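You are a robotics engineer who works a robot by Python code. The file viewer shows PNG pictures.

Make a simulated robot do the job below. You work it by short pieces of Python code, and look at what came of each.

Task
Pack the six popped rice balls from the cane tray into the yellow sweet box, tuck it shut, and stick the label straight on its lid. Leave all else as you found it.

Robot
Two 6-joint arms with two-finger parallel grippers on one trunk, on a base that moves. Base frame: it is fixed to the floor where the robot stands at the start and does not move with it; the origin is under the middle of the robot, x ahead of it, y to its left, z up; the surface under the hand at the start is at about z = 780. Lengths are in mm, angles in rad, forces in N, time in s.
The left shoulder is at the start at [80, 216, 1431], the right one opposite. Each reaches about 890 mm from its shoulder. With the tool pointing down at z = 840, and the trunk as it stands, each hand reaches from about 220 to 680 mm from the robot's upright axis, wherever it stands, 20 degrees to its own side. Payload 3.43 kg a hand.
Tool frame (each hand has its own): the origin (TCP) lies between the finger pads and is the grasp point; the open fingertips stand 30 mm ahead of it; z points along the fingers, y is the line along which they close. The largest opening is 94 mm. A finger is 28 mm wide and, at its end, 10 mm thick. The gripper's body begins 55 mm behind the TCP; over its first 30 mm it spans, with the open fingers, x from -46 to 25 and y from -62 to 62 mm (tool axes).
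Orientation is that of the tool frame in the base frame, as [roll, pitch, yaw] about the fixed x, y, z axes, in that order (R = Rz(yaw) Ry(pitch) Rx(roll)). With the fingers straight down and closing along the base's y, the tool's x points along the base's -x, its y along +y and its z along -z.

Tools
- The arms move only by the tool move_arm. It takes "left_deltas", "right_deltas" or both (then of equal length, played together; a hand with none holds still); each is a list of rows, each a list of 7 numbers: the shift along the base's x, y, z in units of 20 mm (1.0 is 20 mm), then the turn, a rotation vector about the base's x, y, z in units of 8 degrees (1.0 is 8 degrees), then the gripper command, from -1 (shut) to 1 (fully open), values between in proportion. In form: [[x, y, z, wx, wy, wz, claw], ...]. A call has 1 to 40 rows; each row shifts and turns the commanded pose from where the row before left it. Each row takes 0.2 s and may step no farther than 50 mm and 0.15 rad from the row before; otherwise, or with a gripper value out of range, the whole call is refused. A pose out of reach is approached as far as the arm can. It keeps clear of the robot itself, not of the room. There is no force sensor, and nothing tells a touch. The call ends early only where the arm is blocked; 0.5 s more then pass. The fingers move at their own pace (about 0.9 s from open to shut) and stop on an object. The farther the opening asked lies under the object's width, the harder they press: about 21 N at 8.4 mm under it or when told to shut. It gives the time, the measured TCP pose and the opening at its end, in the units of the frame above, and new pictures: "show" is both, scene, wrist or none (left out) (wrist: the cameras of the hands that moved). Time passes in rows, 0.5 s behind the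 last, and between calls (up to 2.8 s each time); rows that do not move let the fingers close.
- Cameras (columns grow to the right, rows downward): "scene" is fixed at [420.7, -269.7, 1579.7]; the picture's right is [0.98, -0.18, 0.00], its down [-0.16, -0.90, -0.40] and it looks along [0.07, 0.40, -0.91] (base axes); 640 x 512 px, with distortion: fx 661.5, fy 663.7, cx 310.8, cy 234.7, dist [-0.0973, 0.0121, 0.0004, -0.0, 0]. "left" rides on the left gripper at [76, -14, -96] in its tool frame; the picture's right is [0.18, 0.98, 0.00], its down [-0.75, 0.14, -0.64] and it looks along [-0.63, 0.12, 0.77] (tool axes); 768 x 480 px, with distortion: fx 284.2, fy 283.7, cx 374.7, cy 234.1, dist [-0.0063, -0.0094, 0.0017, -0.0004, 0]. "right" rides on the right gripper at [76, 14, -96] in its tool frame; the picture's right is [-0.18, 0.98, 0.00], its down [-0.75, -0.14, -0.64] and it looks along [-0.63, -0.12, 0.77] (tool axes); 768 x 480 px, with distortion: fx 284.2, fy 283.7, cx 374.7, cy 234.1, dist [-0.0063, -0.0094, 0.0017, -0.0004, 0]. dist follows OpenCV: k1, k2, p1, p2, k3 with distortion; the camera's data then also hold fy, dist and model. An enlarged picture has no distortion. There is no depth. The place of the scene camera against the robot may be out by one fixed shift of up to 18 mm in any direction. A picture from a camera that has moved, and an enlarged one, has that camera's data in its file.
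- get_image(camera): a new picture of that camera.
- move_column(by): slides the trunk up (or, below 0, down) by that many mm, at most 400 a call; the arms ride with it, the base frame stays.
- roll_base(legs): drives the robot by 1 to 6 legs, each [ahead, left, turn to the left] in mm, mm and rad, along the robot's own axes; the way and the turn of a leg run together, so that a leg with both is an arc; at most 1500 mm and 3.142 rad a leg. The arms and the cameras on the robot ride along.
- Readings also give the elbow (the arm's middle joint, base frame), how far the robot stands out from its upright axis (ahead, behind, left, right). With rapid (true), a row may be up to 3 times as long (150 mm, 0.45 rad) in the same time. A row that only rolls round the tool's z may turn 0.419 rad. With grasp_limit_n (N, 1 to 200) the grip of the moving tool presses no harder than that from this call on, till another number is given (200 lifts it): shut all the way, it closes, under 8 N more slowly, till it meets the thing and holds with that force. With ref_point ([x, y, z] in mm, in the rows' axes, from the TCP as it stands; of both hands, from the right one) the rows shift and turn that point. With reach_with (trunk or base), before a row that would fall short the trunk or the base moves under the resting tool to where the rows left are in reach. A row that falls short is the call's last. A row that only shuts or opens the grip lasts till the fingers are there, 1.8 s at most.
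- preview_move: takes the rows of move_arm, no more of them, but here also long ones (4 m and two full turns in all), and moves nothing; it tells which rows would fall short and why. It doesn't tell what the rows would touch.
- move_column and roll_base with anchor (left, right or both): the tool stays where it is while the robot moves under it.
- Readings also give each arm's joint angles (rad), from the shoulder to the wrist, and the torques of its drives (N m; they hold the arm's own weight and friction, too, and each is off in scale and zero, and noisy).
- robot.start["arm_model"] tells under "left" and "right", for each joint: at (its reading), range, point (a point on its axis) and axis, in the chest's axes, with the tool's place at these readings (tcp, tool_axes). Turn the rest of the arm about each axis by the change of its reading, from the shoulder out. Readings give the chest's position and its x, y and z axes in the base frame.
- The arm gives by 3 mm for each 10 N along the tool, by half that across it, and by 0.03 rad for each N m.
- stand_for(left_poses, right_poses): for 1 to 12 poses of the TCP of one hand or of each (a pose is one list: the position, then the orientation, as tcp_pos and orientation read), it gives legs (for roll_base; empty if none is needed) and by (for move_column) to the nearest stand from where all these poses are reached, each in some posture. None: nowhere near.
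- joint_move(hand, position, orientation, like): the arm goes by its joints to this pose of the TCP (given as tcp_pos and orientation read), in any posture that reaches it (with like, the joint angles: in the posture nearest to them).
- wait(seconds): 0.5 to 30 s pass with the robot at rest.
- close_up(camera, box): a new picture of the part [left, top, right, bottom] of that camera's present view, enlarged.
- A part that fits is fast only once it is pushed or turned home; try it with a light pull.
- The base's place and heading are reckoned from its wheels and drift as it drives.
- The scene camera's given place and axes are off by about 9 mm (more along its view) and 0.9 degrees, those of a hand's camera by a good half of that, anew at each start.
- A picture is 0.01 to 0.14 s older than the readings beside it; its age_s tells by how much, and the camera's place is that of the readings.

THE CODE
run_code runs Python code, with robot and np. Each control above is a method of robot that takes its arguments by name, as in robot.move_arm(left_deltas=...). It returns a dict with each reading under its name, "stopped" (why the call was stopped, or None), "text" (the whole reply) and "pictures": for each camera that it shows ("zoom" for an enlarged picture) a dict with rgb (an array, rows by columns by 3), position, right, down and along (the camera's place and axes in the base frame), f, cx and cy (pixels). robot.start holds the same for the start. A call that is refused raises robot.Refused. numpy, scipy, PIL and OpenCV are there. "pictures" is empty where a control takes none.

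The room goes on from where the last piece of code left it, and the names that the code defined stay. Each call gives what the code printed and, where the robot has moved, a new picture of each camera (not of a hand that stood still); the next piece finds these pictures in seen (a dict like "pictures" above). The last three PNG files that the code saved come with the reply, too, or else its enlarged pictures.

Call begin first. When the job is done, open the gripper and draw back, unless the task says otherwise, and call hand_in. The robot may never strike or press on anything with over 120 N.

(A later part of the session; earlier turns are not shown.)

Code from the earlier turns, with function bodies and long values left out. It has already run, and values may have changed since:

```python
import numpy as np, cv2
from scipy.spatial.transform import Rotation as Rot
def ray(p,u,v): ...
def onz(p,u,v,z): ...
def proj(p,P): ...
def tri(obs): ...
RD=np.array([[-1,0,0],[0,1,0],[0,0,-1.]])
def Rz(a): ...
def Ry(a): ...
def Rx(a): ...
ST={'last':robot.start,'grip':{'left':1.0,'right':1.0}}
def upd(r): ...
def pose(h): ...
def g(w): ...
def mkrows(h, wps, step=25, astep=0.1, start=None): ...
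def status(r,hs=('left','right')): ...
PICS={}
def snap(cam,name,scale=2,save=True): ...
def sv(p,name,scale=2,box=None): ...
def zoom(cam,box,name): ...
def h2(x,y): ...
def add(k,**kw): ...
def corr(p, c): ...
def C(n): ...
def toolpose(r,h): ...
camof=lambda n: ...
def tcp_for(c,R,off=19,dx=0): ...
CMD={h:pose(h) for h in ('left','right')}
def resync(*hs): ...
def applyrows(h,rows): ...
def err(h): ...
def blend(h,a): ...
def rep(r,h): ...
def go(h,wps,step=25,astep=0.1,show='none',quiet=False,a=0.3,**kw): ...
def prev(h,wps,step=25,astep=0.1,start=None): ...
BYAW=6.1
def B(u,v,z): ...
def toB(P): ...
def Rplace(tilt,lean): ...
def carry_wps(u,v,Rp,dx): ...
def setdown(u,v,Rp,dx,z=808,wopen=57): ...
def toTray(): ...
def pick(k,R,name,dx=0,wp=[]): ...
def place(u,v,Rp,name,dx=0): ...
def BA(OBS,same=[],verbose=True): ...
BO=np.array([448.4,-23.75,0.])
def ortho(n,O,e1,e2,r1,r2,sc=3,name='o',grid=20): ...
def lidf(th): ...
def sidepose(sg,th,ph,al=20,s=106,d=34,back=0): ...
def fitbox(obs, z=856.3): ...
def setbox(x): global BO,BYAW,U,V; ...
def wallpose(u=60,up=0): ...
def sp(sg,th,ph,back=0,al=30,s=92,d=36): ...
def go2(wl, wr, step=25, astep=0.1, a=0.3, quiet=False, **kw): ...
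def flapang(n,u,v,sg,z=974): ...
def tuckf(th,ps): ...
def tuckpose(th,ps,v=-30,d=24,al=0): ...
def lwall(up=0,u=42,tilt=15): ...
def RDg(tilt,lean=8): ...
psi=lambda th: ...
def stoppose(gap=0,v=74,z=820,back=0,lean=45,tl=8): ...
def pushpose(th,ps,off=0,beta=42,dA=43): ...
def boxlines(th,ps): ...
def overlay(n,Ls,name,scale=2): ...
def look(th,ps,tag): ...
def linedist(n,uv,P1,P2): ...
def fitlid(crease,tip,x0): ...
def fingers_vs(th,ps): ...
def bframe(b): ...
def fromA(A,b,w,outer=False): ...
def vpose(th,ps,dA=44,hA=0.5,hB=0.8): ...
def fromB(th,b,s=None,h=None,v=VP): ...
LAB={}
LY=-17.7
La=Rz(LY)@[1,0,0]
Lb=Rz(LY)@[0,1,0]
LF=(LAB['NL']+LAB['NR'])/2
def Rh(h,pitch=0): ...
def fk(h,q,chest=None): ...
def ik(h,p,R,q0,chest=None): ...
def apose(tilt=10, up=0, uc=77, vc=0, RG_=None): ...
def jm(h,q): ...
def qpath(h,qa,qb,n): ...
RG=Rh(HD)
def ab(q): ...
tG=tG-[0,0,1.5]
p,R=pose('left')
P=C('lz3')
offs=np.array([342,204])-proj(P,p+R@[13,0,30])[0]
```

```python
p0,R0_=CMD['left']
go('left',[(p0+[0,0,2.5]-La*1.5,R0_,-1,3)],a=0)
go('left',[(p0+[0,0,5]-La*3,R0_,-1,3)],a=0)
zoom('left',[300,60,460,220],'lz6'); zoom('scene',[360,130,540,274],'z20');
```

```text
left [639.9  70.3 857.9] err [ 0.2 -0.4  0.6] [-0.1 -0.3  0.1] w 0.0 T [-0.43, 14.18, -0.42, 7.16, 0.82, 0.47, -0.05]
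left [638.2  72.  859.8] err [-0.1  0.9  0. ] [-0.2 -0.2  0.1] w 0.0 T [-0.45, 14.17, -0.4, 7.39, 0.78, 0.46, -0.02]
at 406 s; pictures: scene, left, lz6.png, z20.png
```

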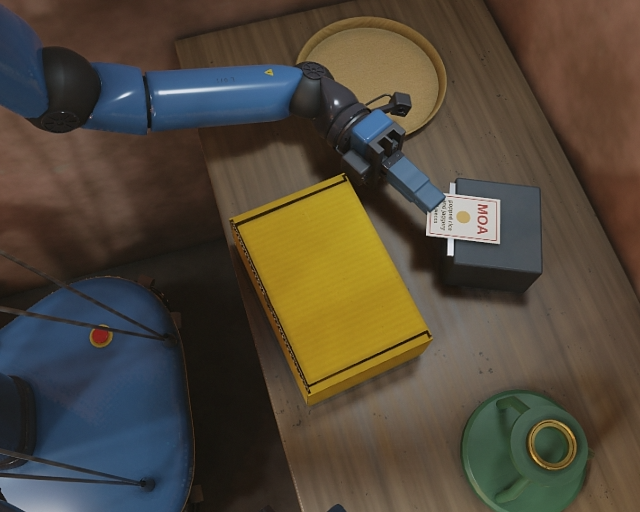

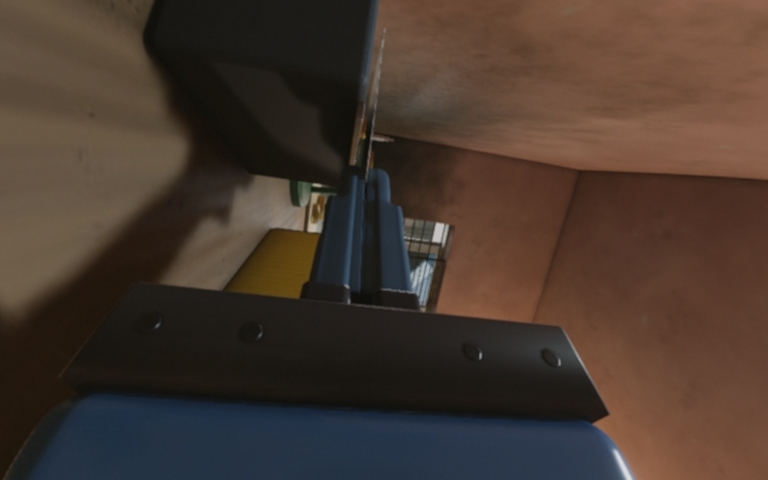

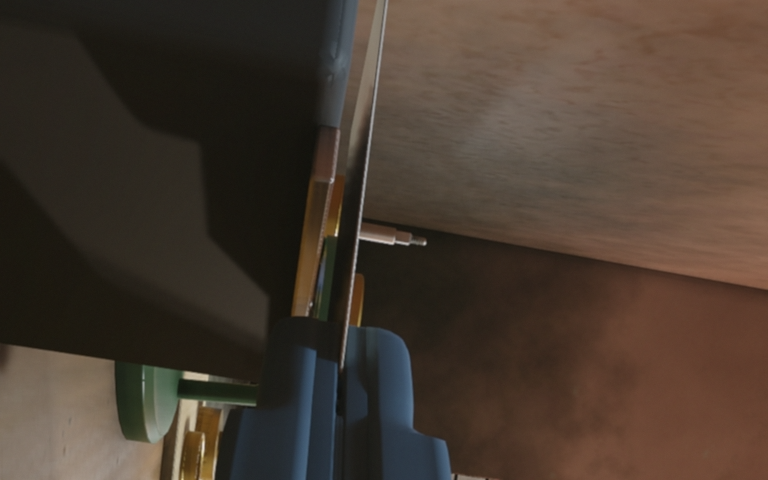

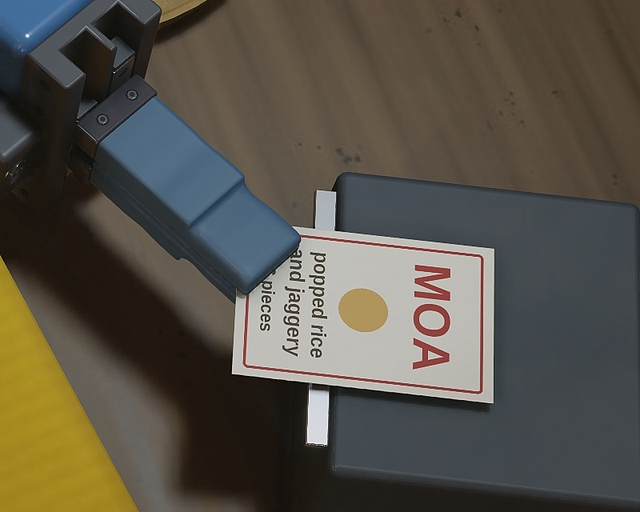

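```python
pG,RGr=p0.copy(),R0_.copy()
LFg=LF.copy(); LFg[2]=pG[2]      # label plane = finger mid plane
def apose(tilt=15,up=0,uc=78,vc=0,dyaw=0):
    RL0=Rz(LY); RL1=Rz(BYAW+dyaw)@Ry(tilt); M=RL1@RL0.T
    far0=LFg+90*La; far1=B(uc+45,vc,856.3+up)
    return far1+M@(pG-far0),M@RGr
go('left',[(p0+[0,0,25]-La*8,R0_,-1)],step=6)
r=upd(robot.move_column(by=150)); resync(); print(r['chest position']); status(r,('left',))
pA,RA=apose(15,90)
w=[(pA,RA,-1),apose(15,30)+(-1,)]
qq=np.array(r['left_joint angles']); pc,Rc=CMD['left']
for f in np.linspace(0,1,6):
    qq,c=ik('left',pc+(pA-pc)*f,Rot.from_rotvec(f*Rot.from_matrix(RA@Rc.T).as_rotvec()).as_matrix()@Rc,qq); print(np.round(qq,2).tolist())
qq,c=ik('left',*apose(15,0),qq); print(np.round(qq,2).tolist())
prev('left',w+[apose(15,0)])
```

```text
left [632.9  72.8 880.9] err [-0.6  0.2  1.1] [-0.2 -0.2  0.1] w 0.0 T [-0.09, 13.67, -0.56, 7.61, 0.95, 0.42, -0.04]
[0.4, -1.6, 1444.8]
left [ 634.1   73.1 1029.3] rpy [89.8  0.1 32.2] w 0.0 q [0.07, 0.28, 0.0, 1.16, -1.5, 1.08, -0.15] T [-0.91, 14.34, -0.5, 7.53, 0.96, 0.26, -0.07]
[0.07, 0.28, 0.0, 1.16, -1.5, 1.09, -0.15]
[0.01, 0.11, 0.0, 1.37, -1.54, 0.91, -0.05]
[-0.07, -0.04, 0.0, 1.53, -1.58, 0.72, 0.04]
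[-0.2, -0.17, 0.0, 1.65, -1.64, 0.49, 0.13]
[-0.36, -0.27, 0.0, 1.73, -1.78, 0.22, 0.33]
[-0.58, -0.34, 0.0, 1.78, -0.95, -0.12, -0.43]
[-0.58, -0.24, 0.0, 1.4, -2.7, -0.23, 1.34]
left hand would fall short: row 9 (row 9: the arm can't take that pose from this posture; short by 19.0 mm and 0.052 rad; another posture of the arm reaches the last pose; with reach_with the robot looks for a place from which the rows are in reach)
at 410 s; pictures: scene, right, left
```

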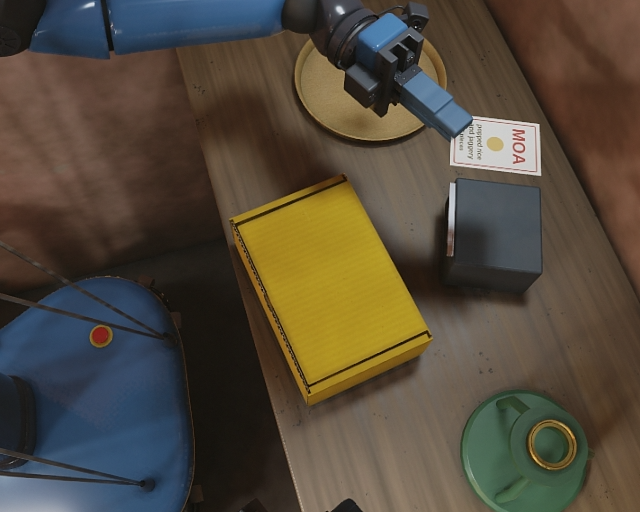

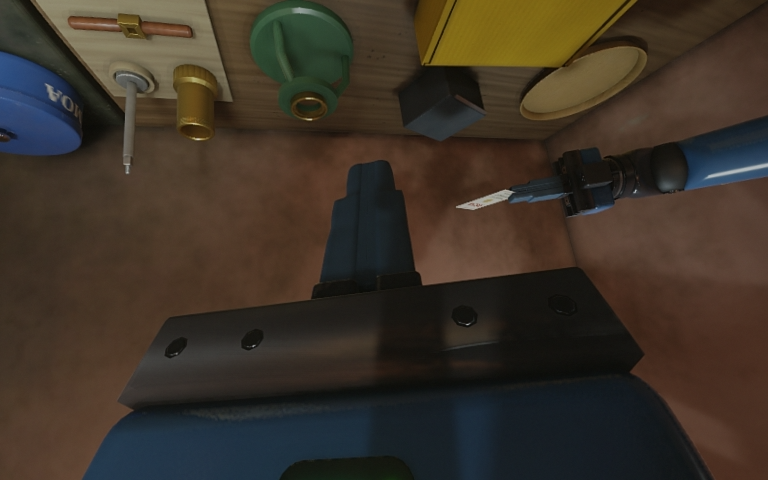

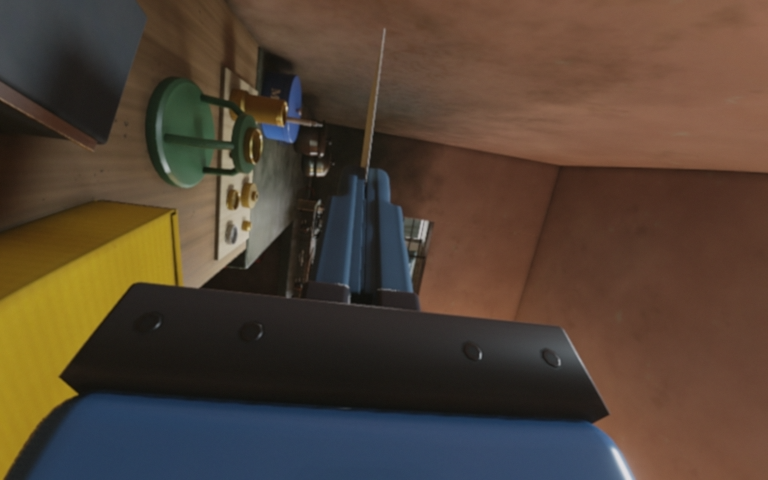

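```python
def jpath(h,wps,n=8):
    qq=np.array(ST['last'][h+'_joint angles']); pc,Rc=CMD[h]
    for w in wps:
        pA,RA=w[:2]
        for k,f in enumerate(np.linspace(0,1,n*3+1)[1:]):
            qq,c=ik(h,pc+(pA-pc)*f,Rot.from_rotvec(f*Rot.from_matrix(RA@Rc.T).as_rotvec()).as_matrix()@Rc,qq)
            if k%6==5: print(np.round(qq,2).tolist(),'' if c<1e-6 else 'X')
        pc,Rc=pA,RA; print('--')
r=upd(robot.move_column(by=55)); resync(); print(r['chest position'])
w1=(np.array([570,50,950.]),Rz(12)@RGr); w2=apose(8,62); w3=apose(15,30); 
for w_ in (w1,w2,w3): print(toB(w_[0]),'rail low',toB(w_[0]+w_[1]@[25,-62,-55]),toB(w_[0]+w_[1]@[-20,-62,-55]))
jpath('left',[w1,w2,w3,apose(15,0)])
prev('left',[w1,w2,w3,apose(15,0)],step=12,astep=.05)
```

```text
[0.3, 0.1, 1501.4]
[157.7  49.5 950. ] rail low [151.5 109.6 888. ] [112.6  86.9 888.1]
[ 22.8  29.1 932.4] rail low [-11.5  83.6 874.6] [-40.3  49.3 878.7]
[ 25.3  29.1 912.5] rail low [-15.8  83.6 859.3] [-43.9  49.3 866.9]
[0.05, 0.23, 0.0, 1.12, -1.43, 1.02, -0.26] 
[0.02, 0.19, 0.0, 1.05, -1.33, 0.96, -0.4] 
[-0.01, 0.17, 0.0, 0.96, -1.21, 0.92, -0.56] 
[-0.05, 0.17, 0.0, 0.83, -1.05, 0.9, -0.75] 
--
[-0.14, 0.04, 0.0, 1.01, -0.94, 0.74, -0.77] 
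[-0.26, -0.07, 0.0, 1.14, -0.73, 0.58, -0.9] 
[-0.42, -0.15, 0.0, 1.22, -0.31, 0.44, -1.22] 
[-0.61, -0.21, 0.0, 1.28, 0.35, 0.42, -1.79] 
--
[-0.6, -0.21, 0.0, 1.28, 0.35, 0.39, -1.77] 
[-0.6, -0.2, 0.0, 1.27, 0.35, 0.37, -1.75] 
[-0.59, -0.2, 0.0, 1.27, 0.35, 0.35, -1.72] 
[-0.59, -0.2, 0.0, 1.26, 0.34, 0.32, -1.7] 
--
[-0.59, -0.18, 0.0, 1.22, 0.31, 0.35, -1.67] 
[-0.59, -0.17, 0.0, 1.18, 0.29, 0.37, -1.65] 
[-0.59, -0.15, 0.0, 1.13, 0.27, 0.4, -1.63] 
[-0.59, -0.13, 0.0, 1.09, 0.25, 0.43, -1.61] 
--
every row is in reach
at 411 s; pictures: scene, right, left
```

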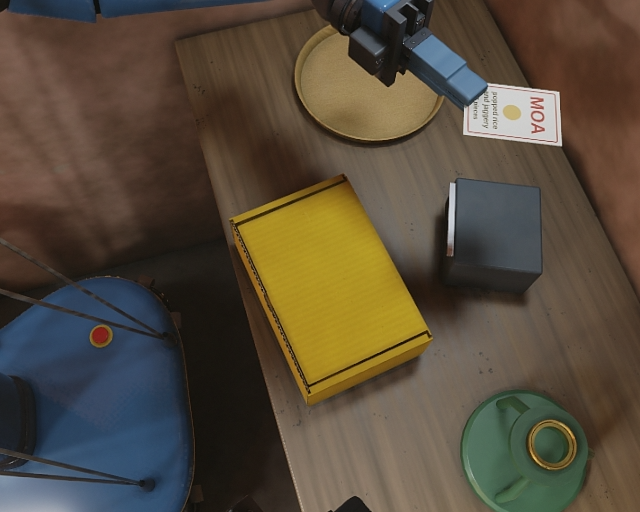

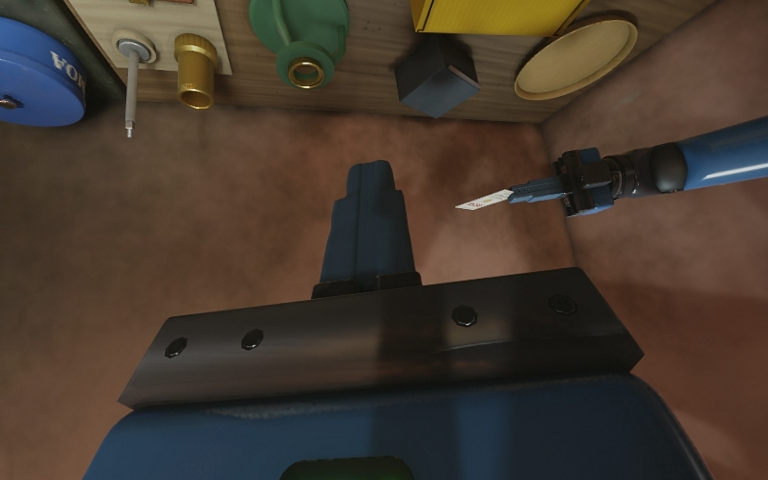

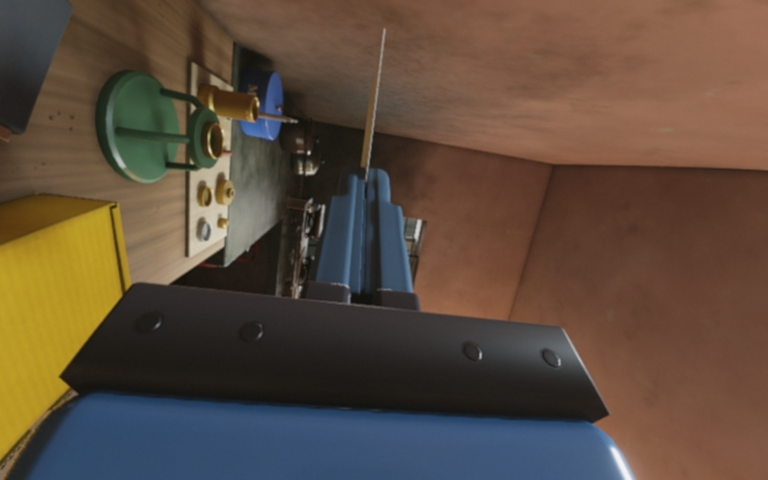

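```python
go('left',[w1+(-1,),w2+(-1,),w3+(-1,)],step=12,astep=.05)
go('left',[apose(15,10)+(-1,)],step=5)
status(ST['last'],('left',))
zoom('scene',[220,165,450,410],'z21'); zoom('scene',[270,220,400,324],'z22'); snap('left','l43');
```

```text
left [446.2  -1.8 911.6] err [-0.  -0.4 -0.9] [ 0.1  0.1 -0.2] w 0.0 T [-0.66, 5.09, -0.48, 6.74, -0.26, 1.43, -0.06]
left [446.9  -2.5 893.7] err [ 0.7 -1.1  1.2] [ 0.1  0.  -0.1] w 0.0 T [-0.28, 5.14, -0.43, 6.81, -0.24, 1.27, -0.1]
left [446.9  -2.5 893.7] rpy [101.6   9.6  64.4] w 0.0 q [-0.59, -0.16, 0.0, 1.16, 0.27, 0.38, -1.63] T [-0.28, 5.14, -0.43, 6.81, -0.24, 1.27, -0.1]
at 418 s; pictures: scene, left, z21.png, z22.png, l43.png
```

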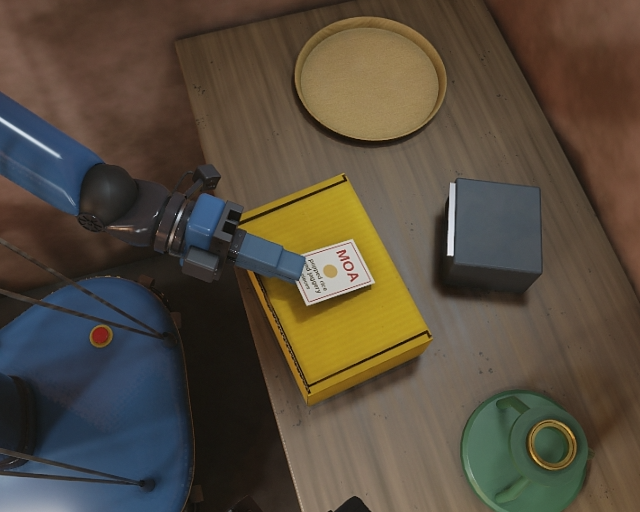

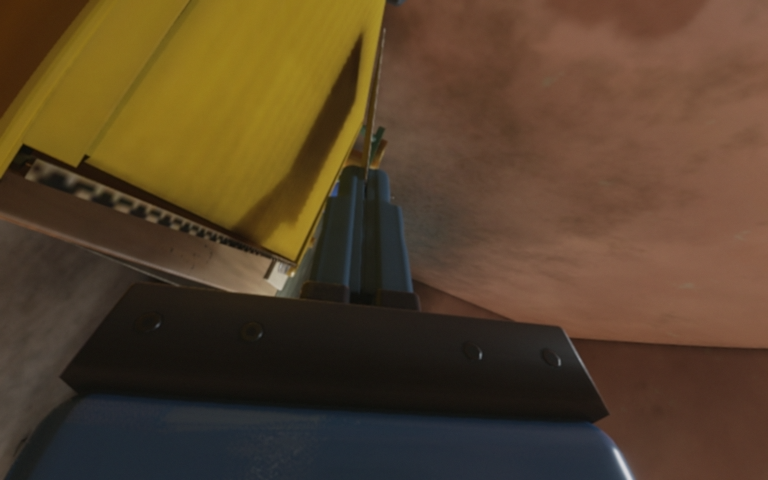

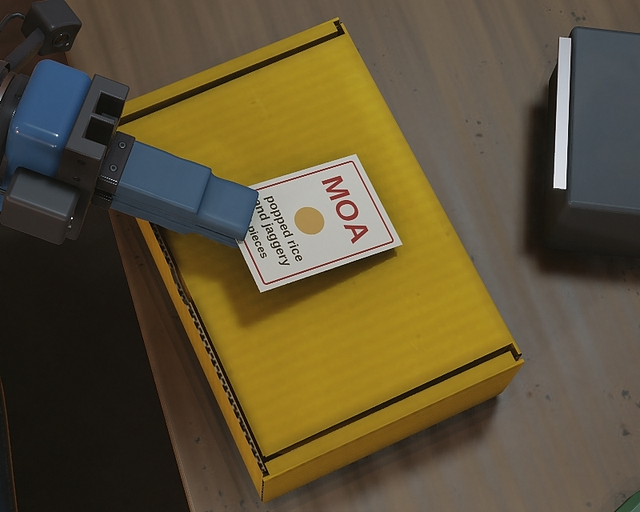

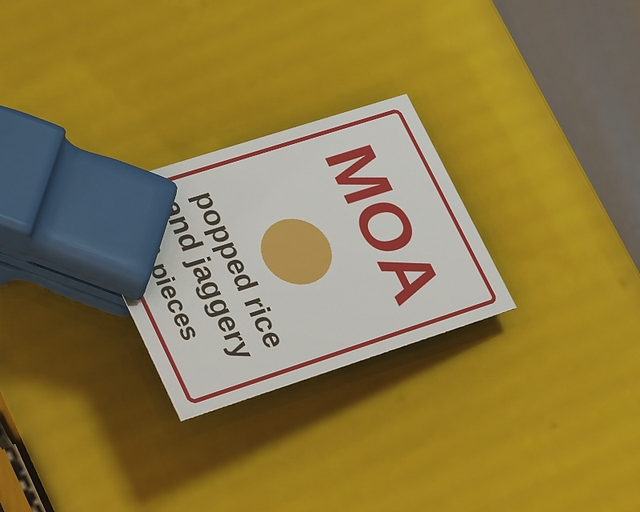

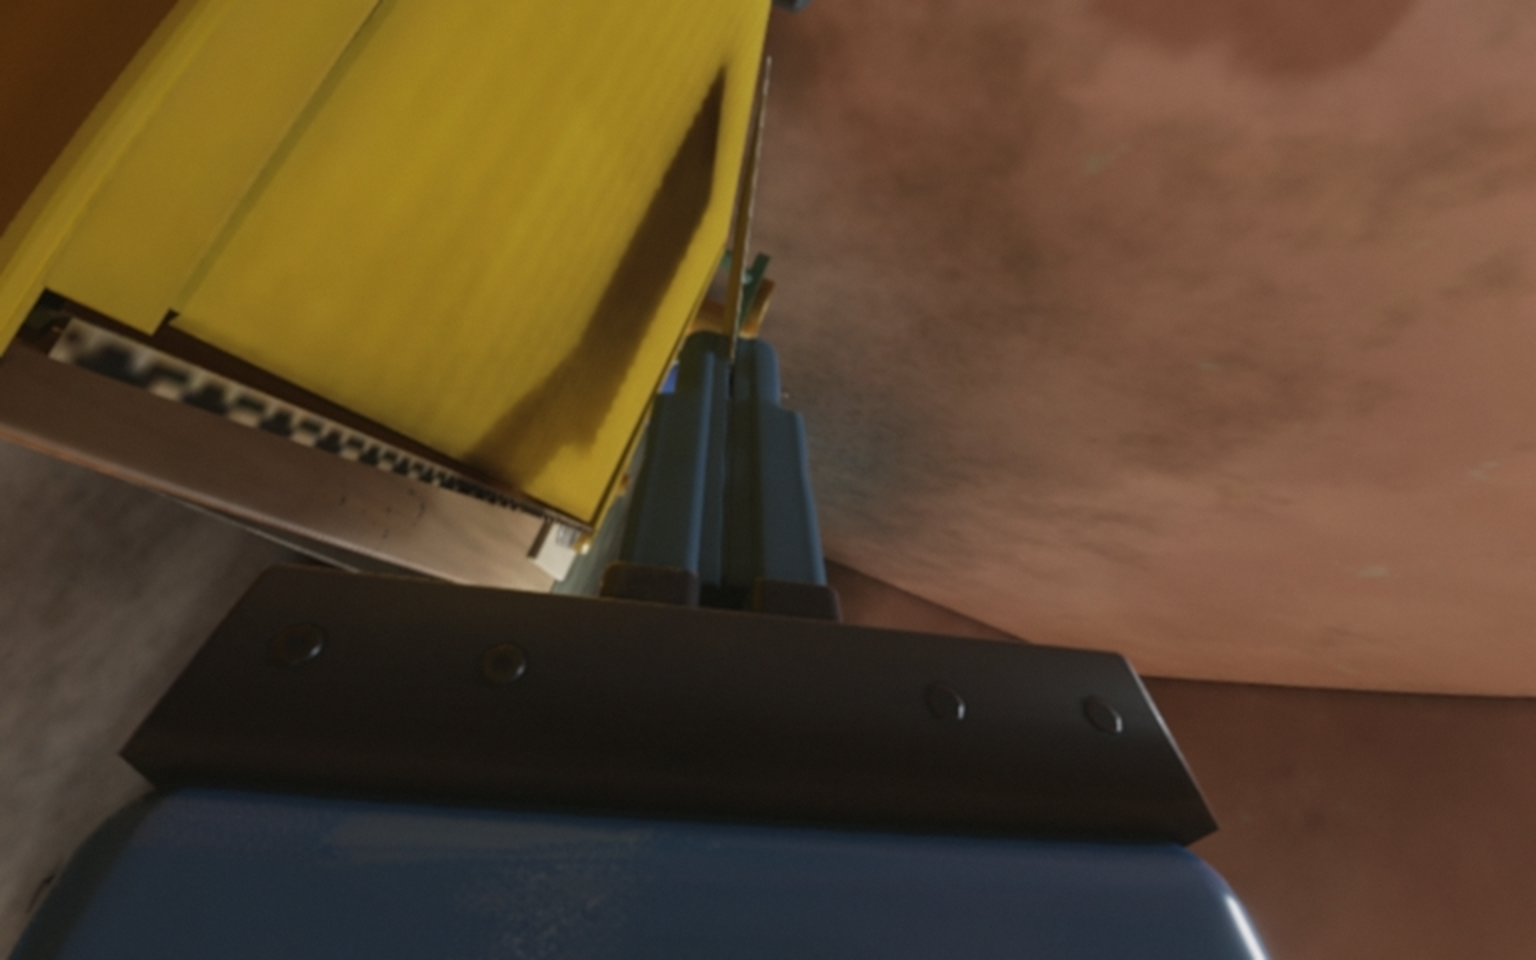

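```python
print(pose('left'))
print(apose(15,10))
print(BO,BYAW)
```

```text
(array([446.9,  -2.5, 893.7]), array([[ 0.4,  0.3,  0.9],
       [ 0.9,  0.1, -0.5],
       [-0.2,  1. , -0.2]]))
(array([446.2,  -1.4, 892.5]), array([[ 0.4,  0.3,  0.9],
       [ 0.9,  0.1, -0.5],
       [-0.2,  1. , -0.2]]))
[428.6 -35.6   0. ] 13.785740622101
at 418 s; pictures: none, as the robot has not moved
```

```python
np.set_printoptions(precision=2,suppress=True)
snap('scene','s50',2)
print(proj(C('s50'),[B(0,-117,856),B(0,117,856),B(154,117,856),B(154,-117,856)]))
snap('left','l50',2)
```

```text
[[309.57 394.92]
 [230.21 218.48]
 [343.61 172.85]
 [432.33 338.1 ]]
at 418 s; pictures: s50.png, l50.png
```

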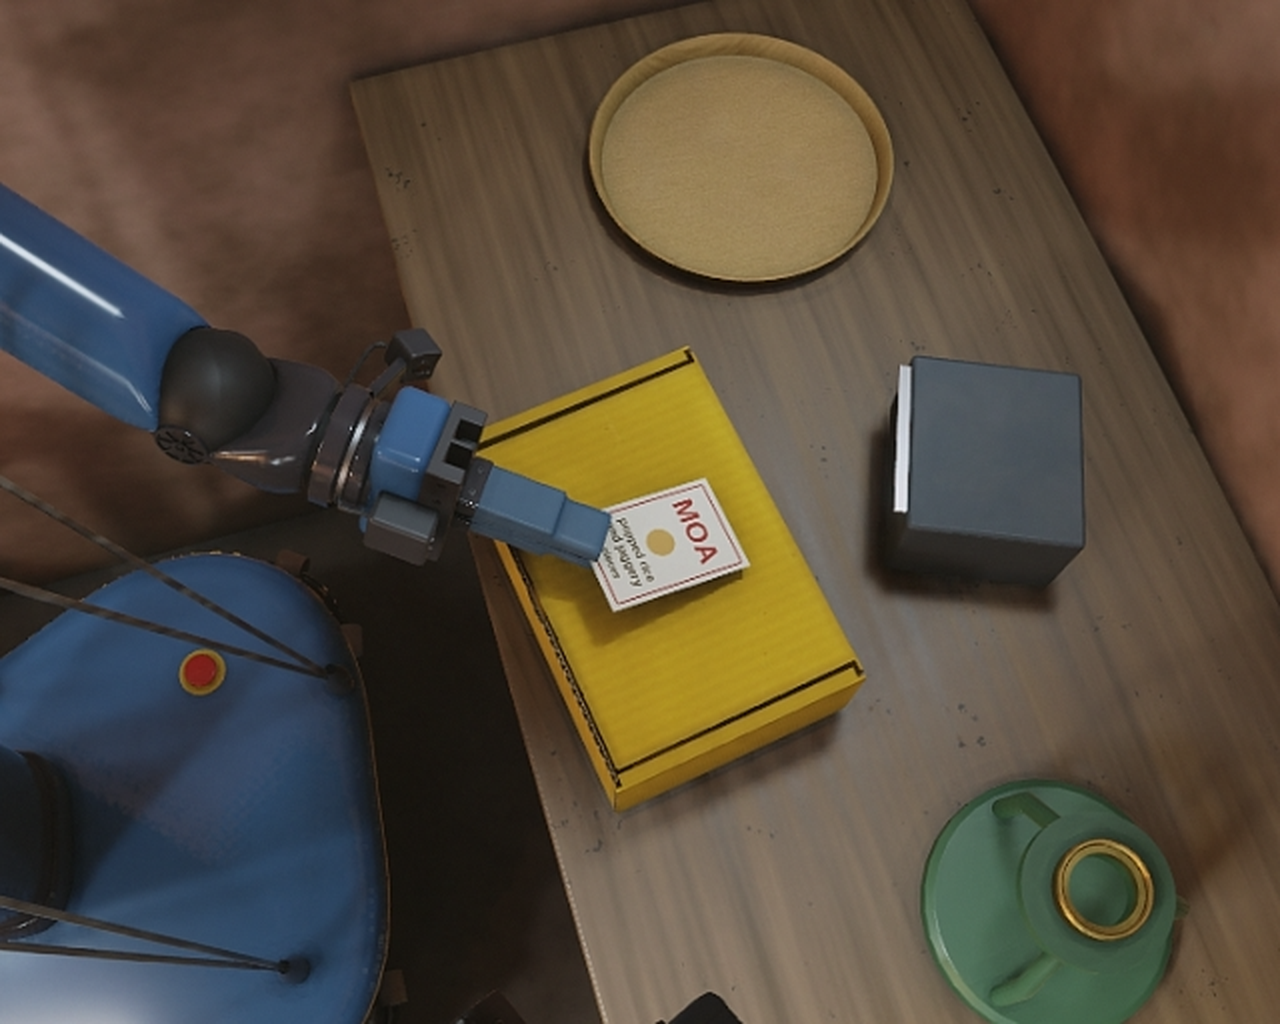

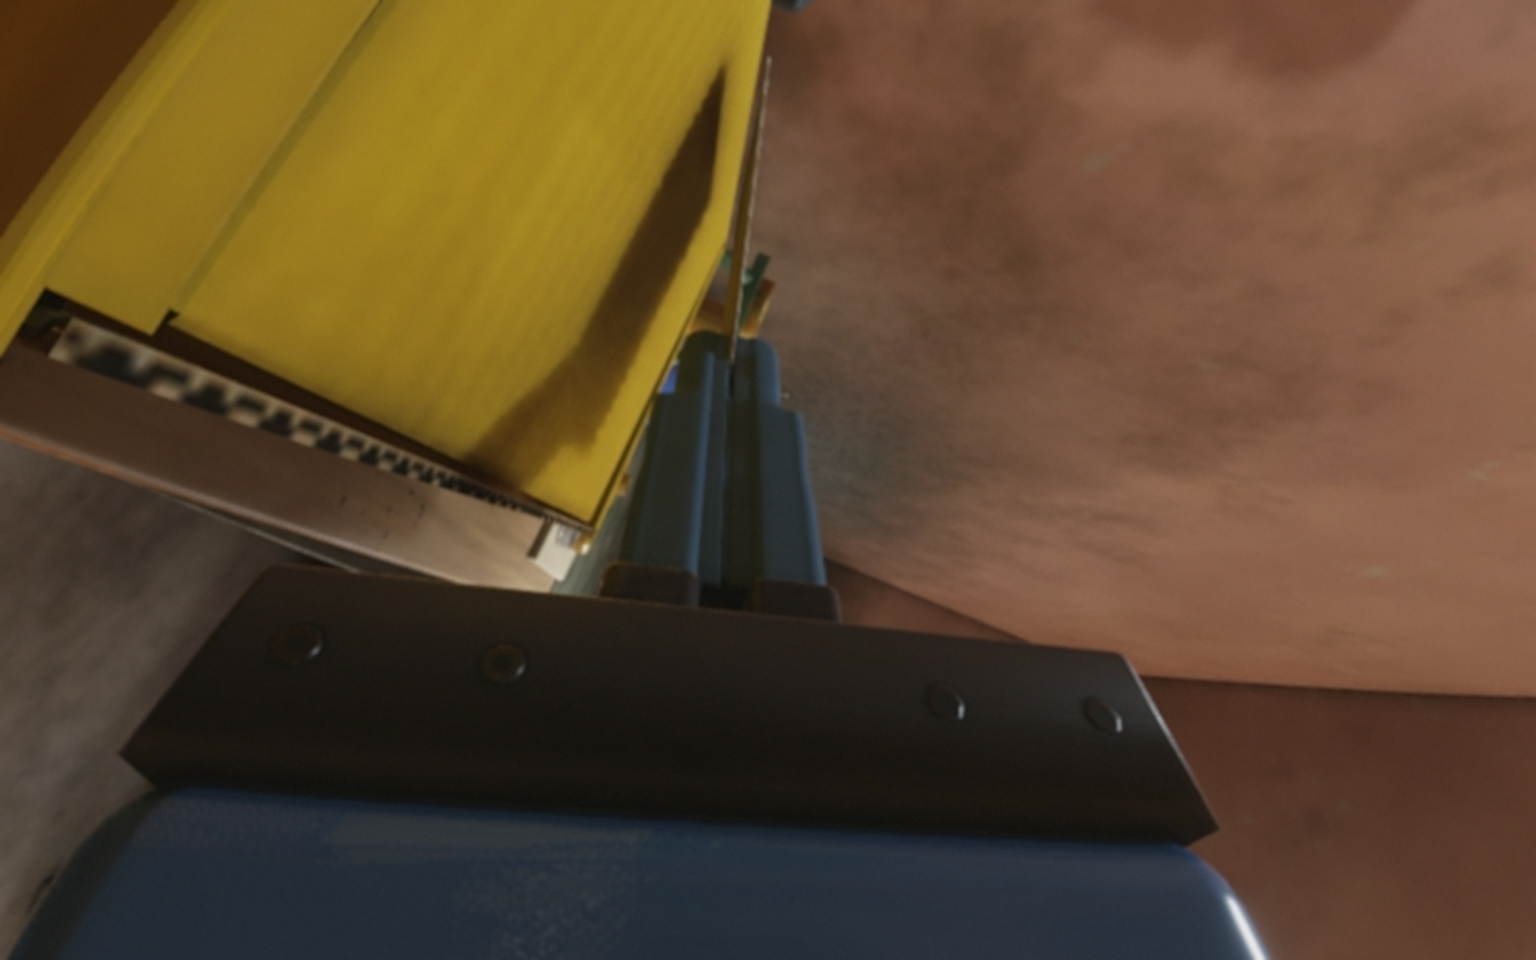

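```python
zoom('scene',[280,225,390,313],'z23')
zoom('scene',[215,160,455,420],'z24')
print(PICS['z23']['rgb'].shape,PICS['z24']['rgb'].shape)
```

```text
(512, 640, 3) (512, 640, 3)
at 418 s; pictures: z23.png, z24.png
```

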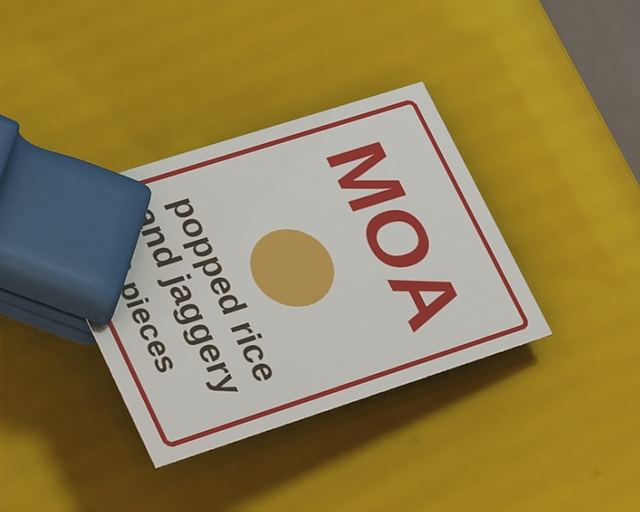

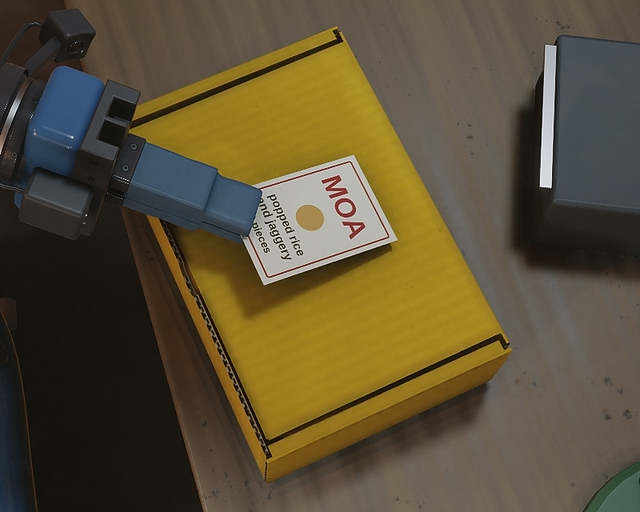

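```python
zf=856.3+10+1.2; zn=zf+90*np.sin(np.radians(15))
FL=onz(C('z23'),422,82,zf); FRr=onz(C('z23'),552,334,zf); NR=onz(C('z23'),157,468,zn); NLe=onz(C('z23'),122,171,zf+ (zn-zf)*0.82)
print(toB(FL),toB(FRr),toB(NR),toB(NLe))
print(np.linalg.norm(FL-FRr),np.linalg.norm(FRr-NR))
d=toB(FL)-toB(FRr); print('far edge yaw',np.degrees(np.arctan2(-d[0],d[1])))
d=toB(FRr)-toB(NR); print('side edge yaw',np.degrees(np.arctan2(d[1],d[0])))
for n,(u,v) in dict(BL=(337,27),BR=(511,349),FR=(266,459)).items(): print(n,toB(onz(C('z24'),u,v,856.3)))
```

```text
[121.76  26.67 867.5 ] [121.42 -33.12 867.5 ] [ 35.09 -32.58 890.79] [ 54.61  27.08 886.6 ]
59.79143291351257 89.42590940678195
far edge yaw -0.31949982107543606
side edge yaw -0.3606862960748799
BL [154.16 115.79 856.3 ]
BR [ 154.12 -117.07  856.3 ]
FR [  -1.36 -115.55  856.3 ]
at 418 s; pictures: none, as the robot has not moved
```

```python
p,R=apose(15,3,uc=79,vc=2.5,dyaw=0.3)
go('left',[(p,R,-1)],step=5,a=0.3)
RP=Rz(BYAW)@RD
print(pose('right'))
prev('right',[(B(130,-120,1020),RP,g(26)),(B(130,0,960),RP,g(26)),(B(130,0,886),RP,g(26))])
zoom('scene',[280,225,390,313],'z25'); snap('left','l51',2)
```

```text
left [447.3   0.  884.5] err [ 0.72 -0.76 -0.99] [ 0.14  0.23 -0.08] w 0.0 T [-0.54, 5.44, -0.66, 6.57, -0.18, 1.41, -0.08]
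(array([ 440.4, -289.6, 1175.1]), array([[-0.66, -0.5 ,  0.55],
       [-0.38,  0.86,  0.33],
       [-0.64,  0.01, -0.77]]))
every row is in reach
at 419 s; pictures: scene, left, z25.png, l51.png
```

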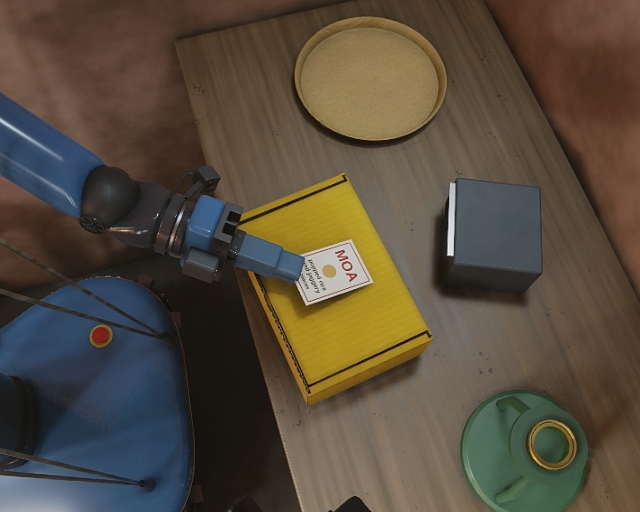

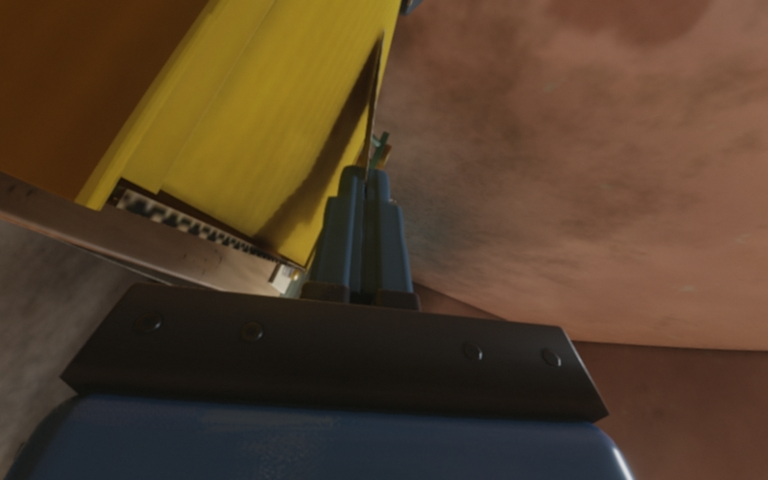

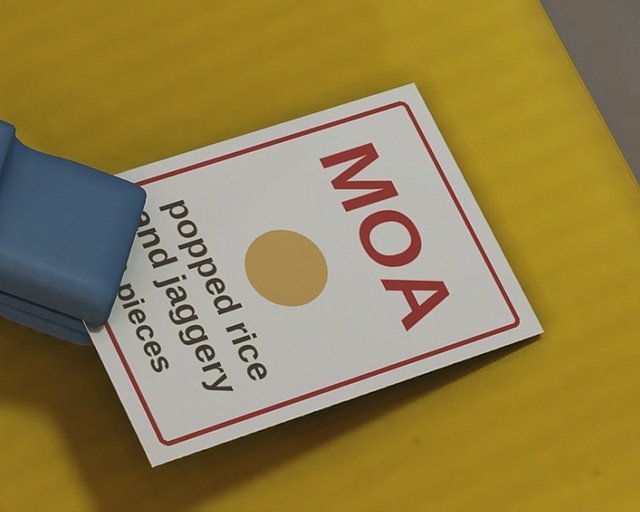

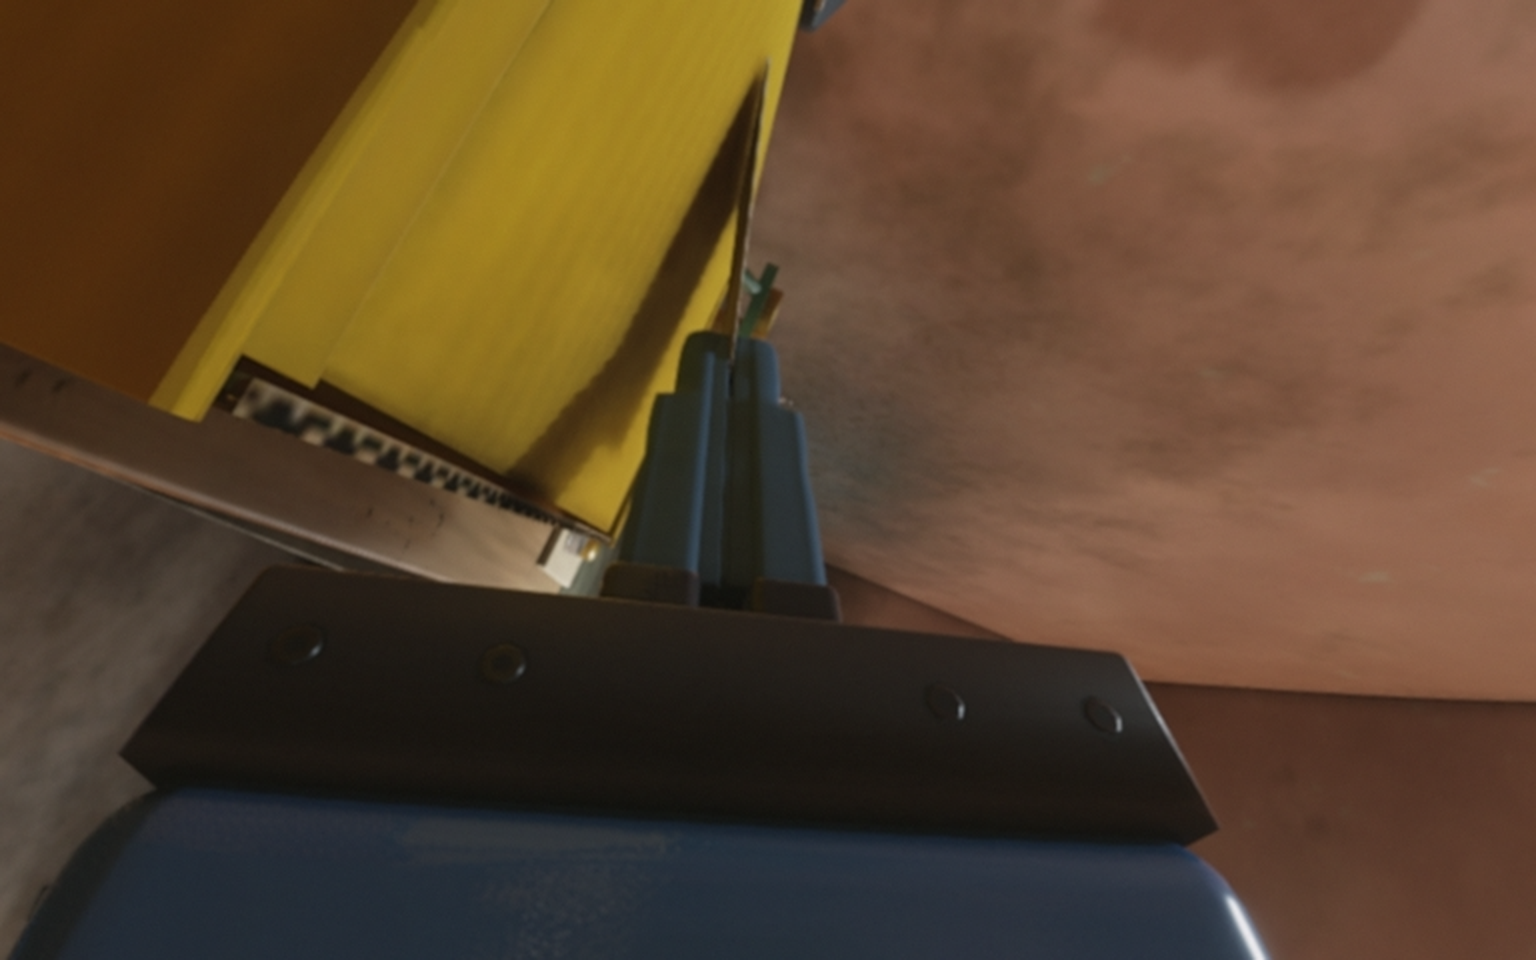

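```python
go('right',[(B(130,-120,1020),RP,g(26)),(B(130,0,960),RP,g(26))],step=20)
go('right',[(B(130,0,915),RP,g(26))],step=10)
print(pose('left'))
snap('right','r50',2); snap('left','l52',2)
```

```text
right [553.7  -5.7 961.7] err [-1.18 -1.06  1.7 ] [-0.27 -0.01 -0.06] w 26.1 T [0.22, 17.11, 0.38, 6.72, -0.01, 0.01, 0.07]
right [554.8  -3.1 915.8] err [-0.08  1.54  0.8 ] [-0.3   0.1  -0.06] w 26.1 T [-0.49, 17.41, 0.4, 6.42, -0.09, -0.05, 0.1]
(array([447.5,  -0.2, 884.8]), array([[ 0.42,  0.26,  0.87],
       [ 0.89,  0.06, -0.45],
       [-0.17,  0.96, -0.2 ]]))
at 425 s; pictures: scene, right, r50.png, l52.png
```

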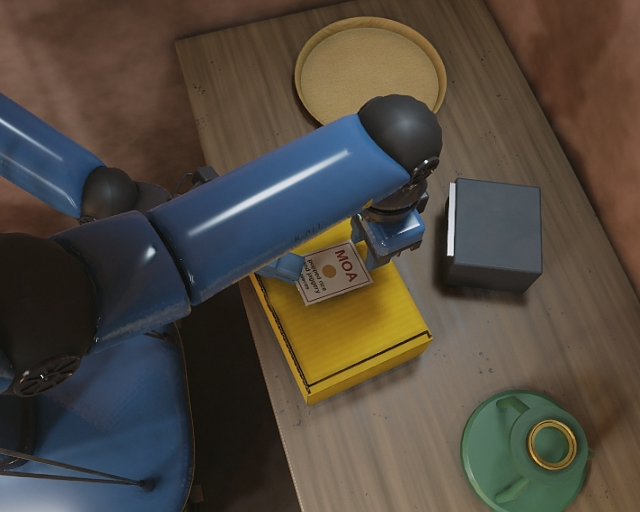

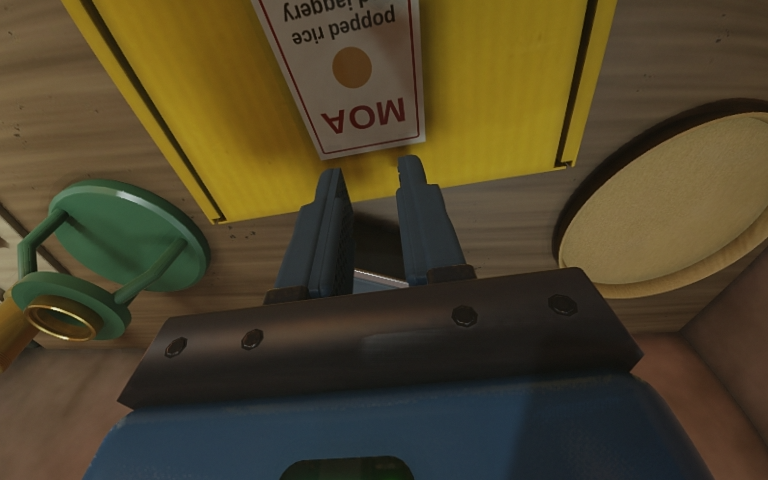

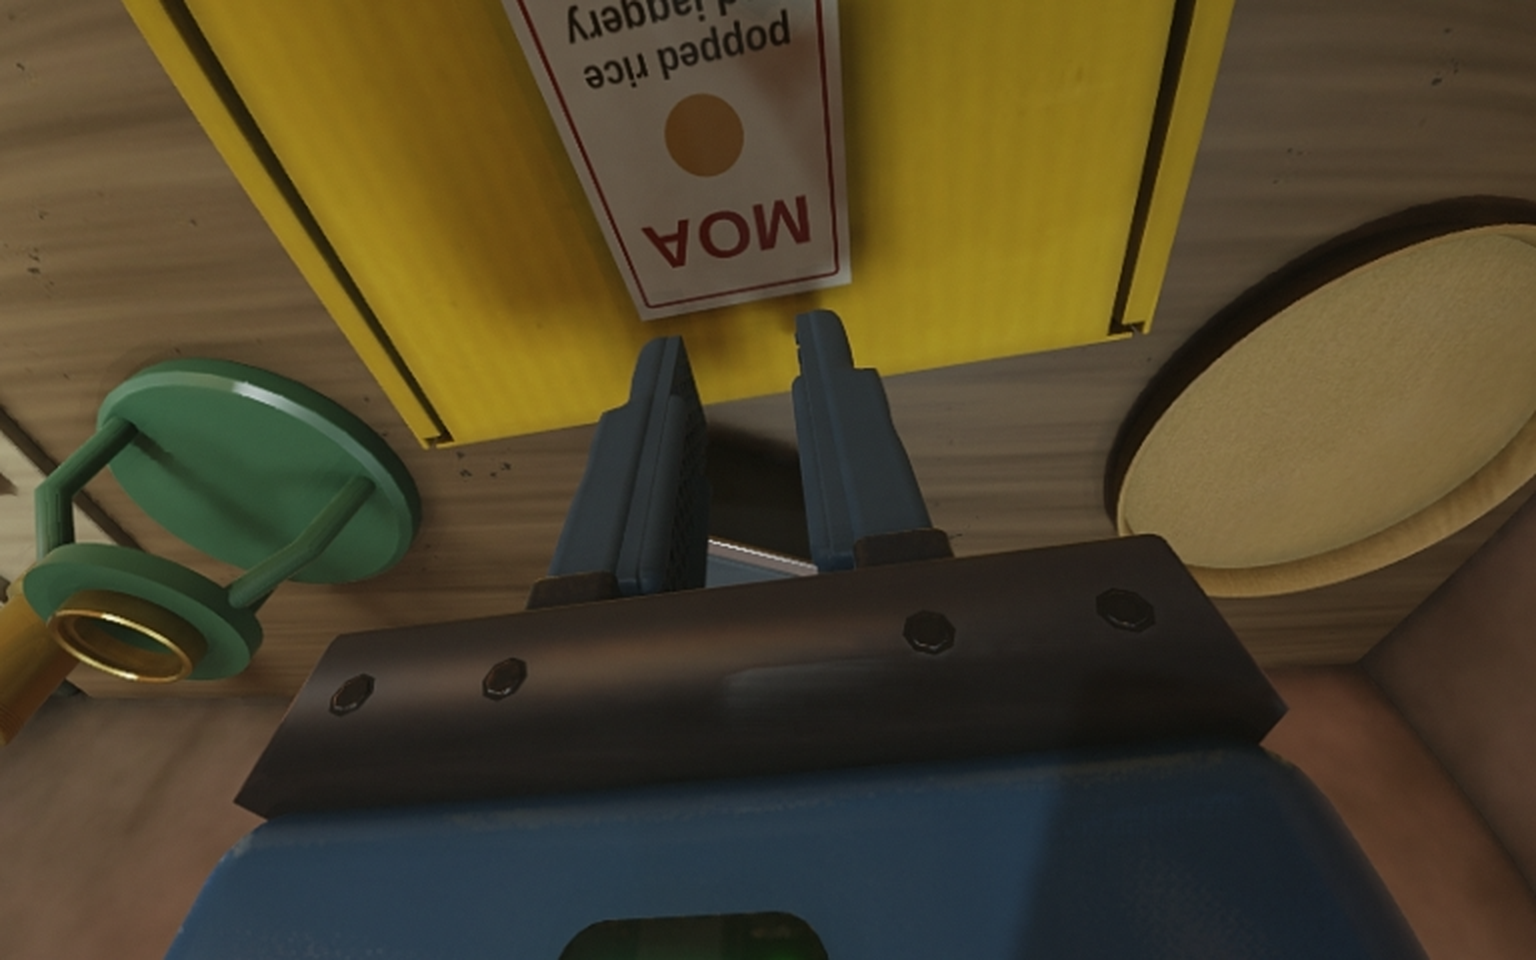

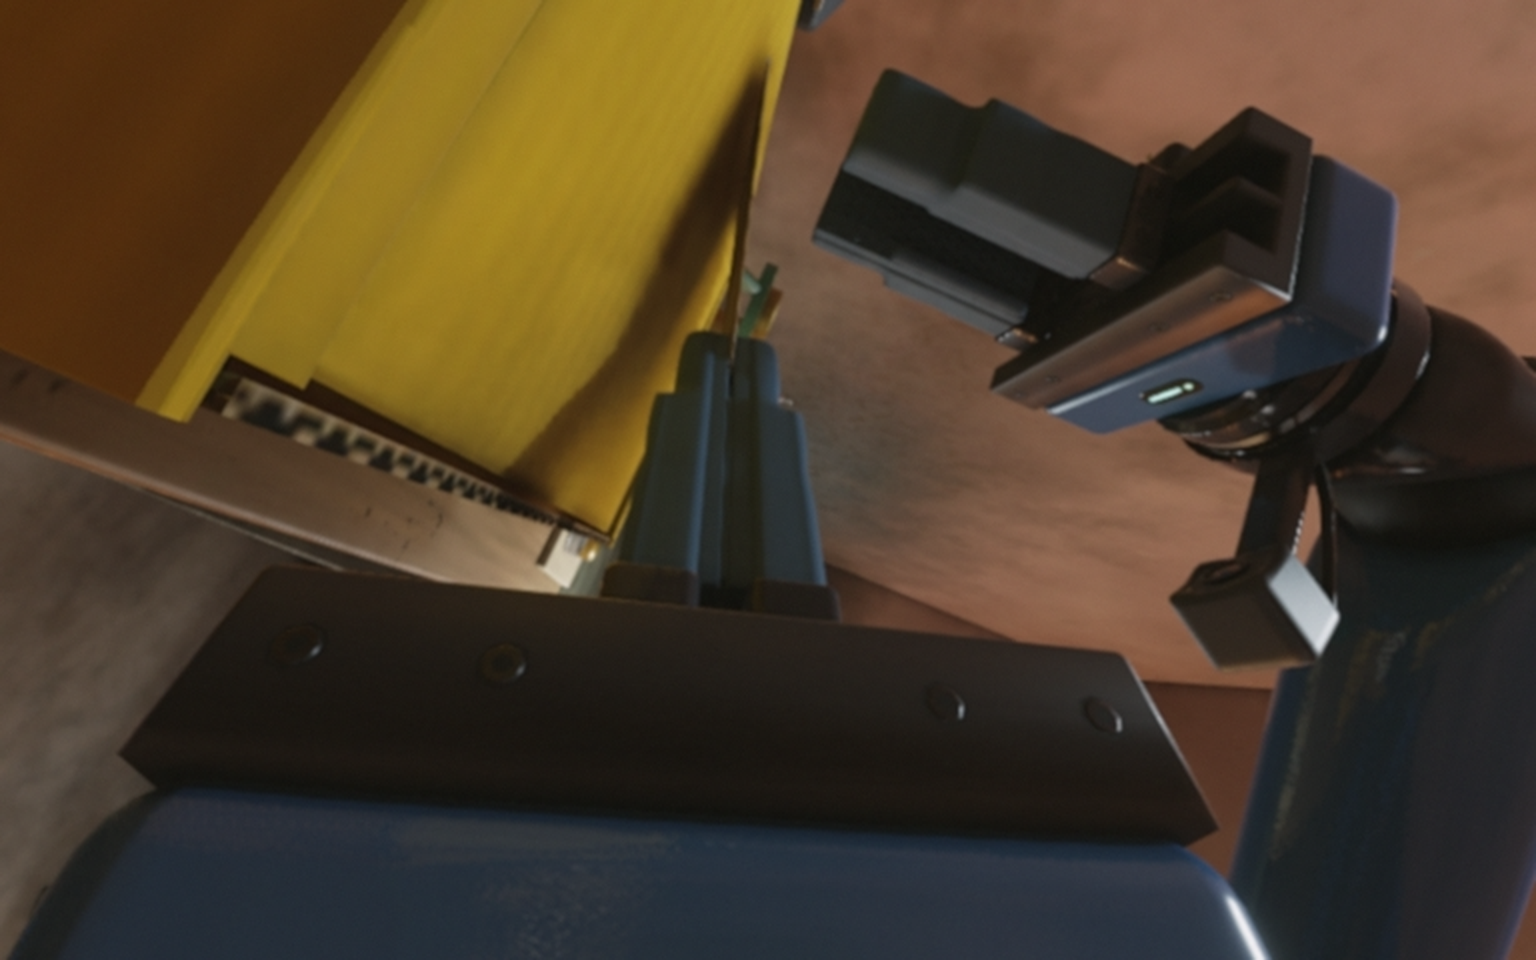

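```python
for n,(u,v) in dict(FLc=(850,283),FRc=(642,321),BL=(1148,333),BR=(428,448)).items():
    print(n,toB(onz(C('r50'),*h2(u,v),857.5)))
print(toB(pose('right')[0]))
X,e=tri([(C('r50'),*h2(850,283)),(C('z25'),414,83)]);print(toB(X),e)
X,e=tri([(C('r50'),*h2(642,321)),(C('z25'),543,333)]);print(toB(X),e)
X,e=tri([(C('r50'),*h2(850,283)),(C('l52'),*h2(768,62))]);print(toB(X),e)
X,e=tri([(C('r50'),*h2(1148,333)),(C('z24'),337,27)]);print(toB(X),e)
X,e=tri([(C('r50'),*h2(428,448)),(C('z24'),511,349)]);print(toB(X),e)
```

```text
FLc [124.65  32.02 857.5 ]
FRc [124.68 -27.67 857.5 ]
BL [155.75 117.1  857.5 ]
BR [ 155.14 -113.11  857.5 ]
[130.29   1.52 915.8 ]
[123.54  31.37 857.69] [1.1, 1.1]
[124.1  -28.46 855.65] [1.3, 1.3]
[122.74  31.33 861.14] [0.5, 0.5]
[151.78 112.44 864.05] [0.3, 0.3]
[ 156.07 -116.26  853.82] [1.2, 1.2]
at 425 s; pictures: none, as the robot has not moved
```

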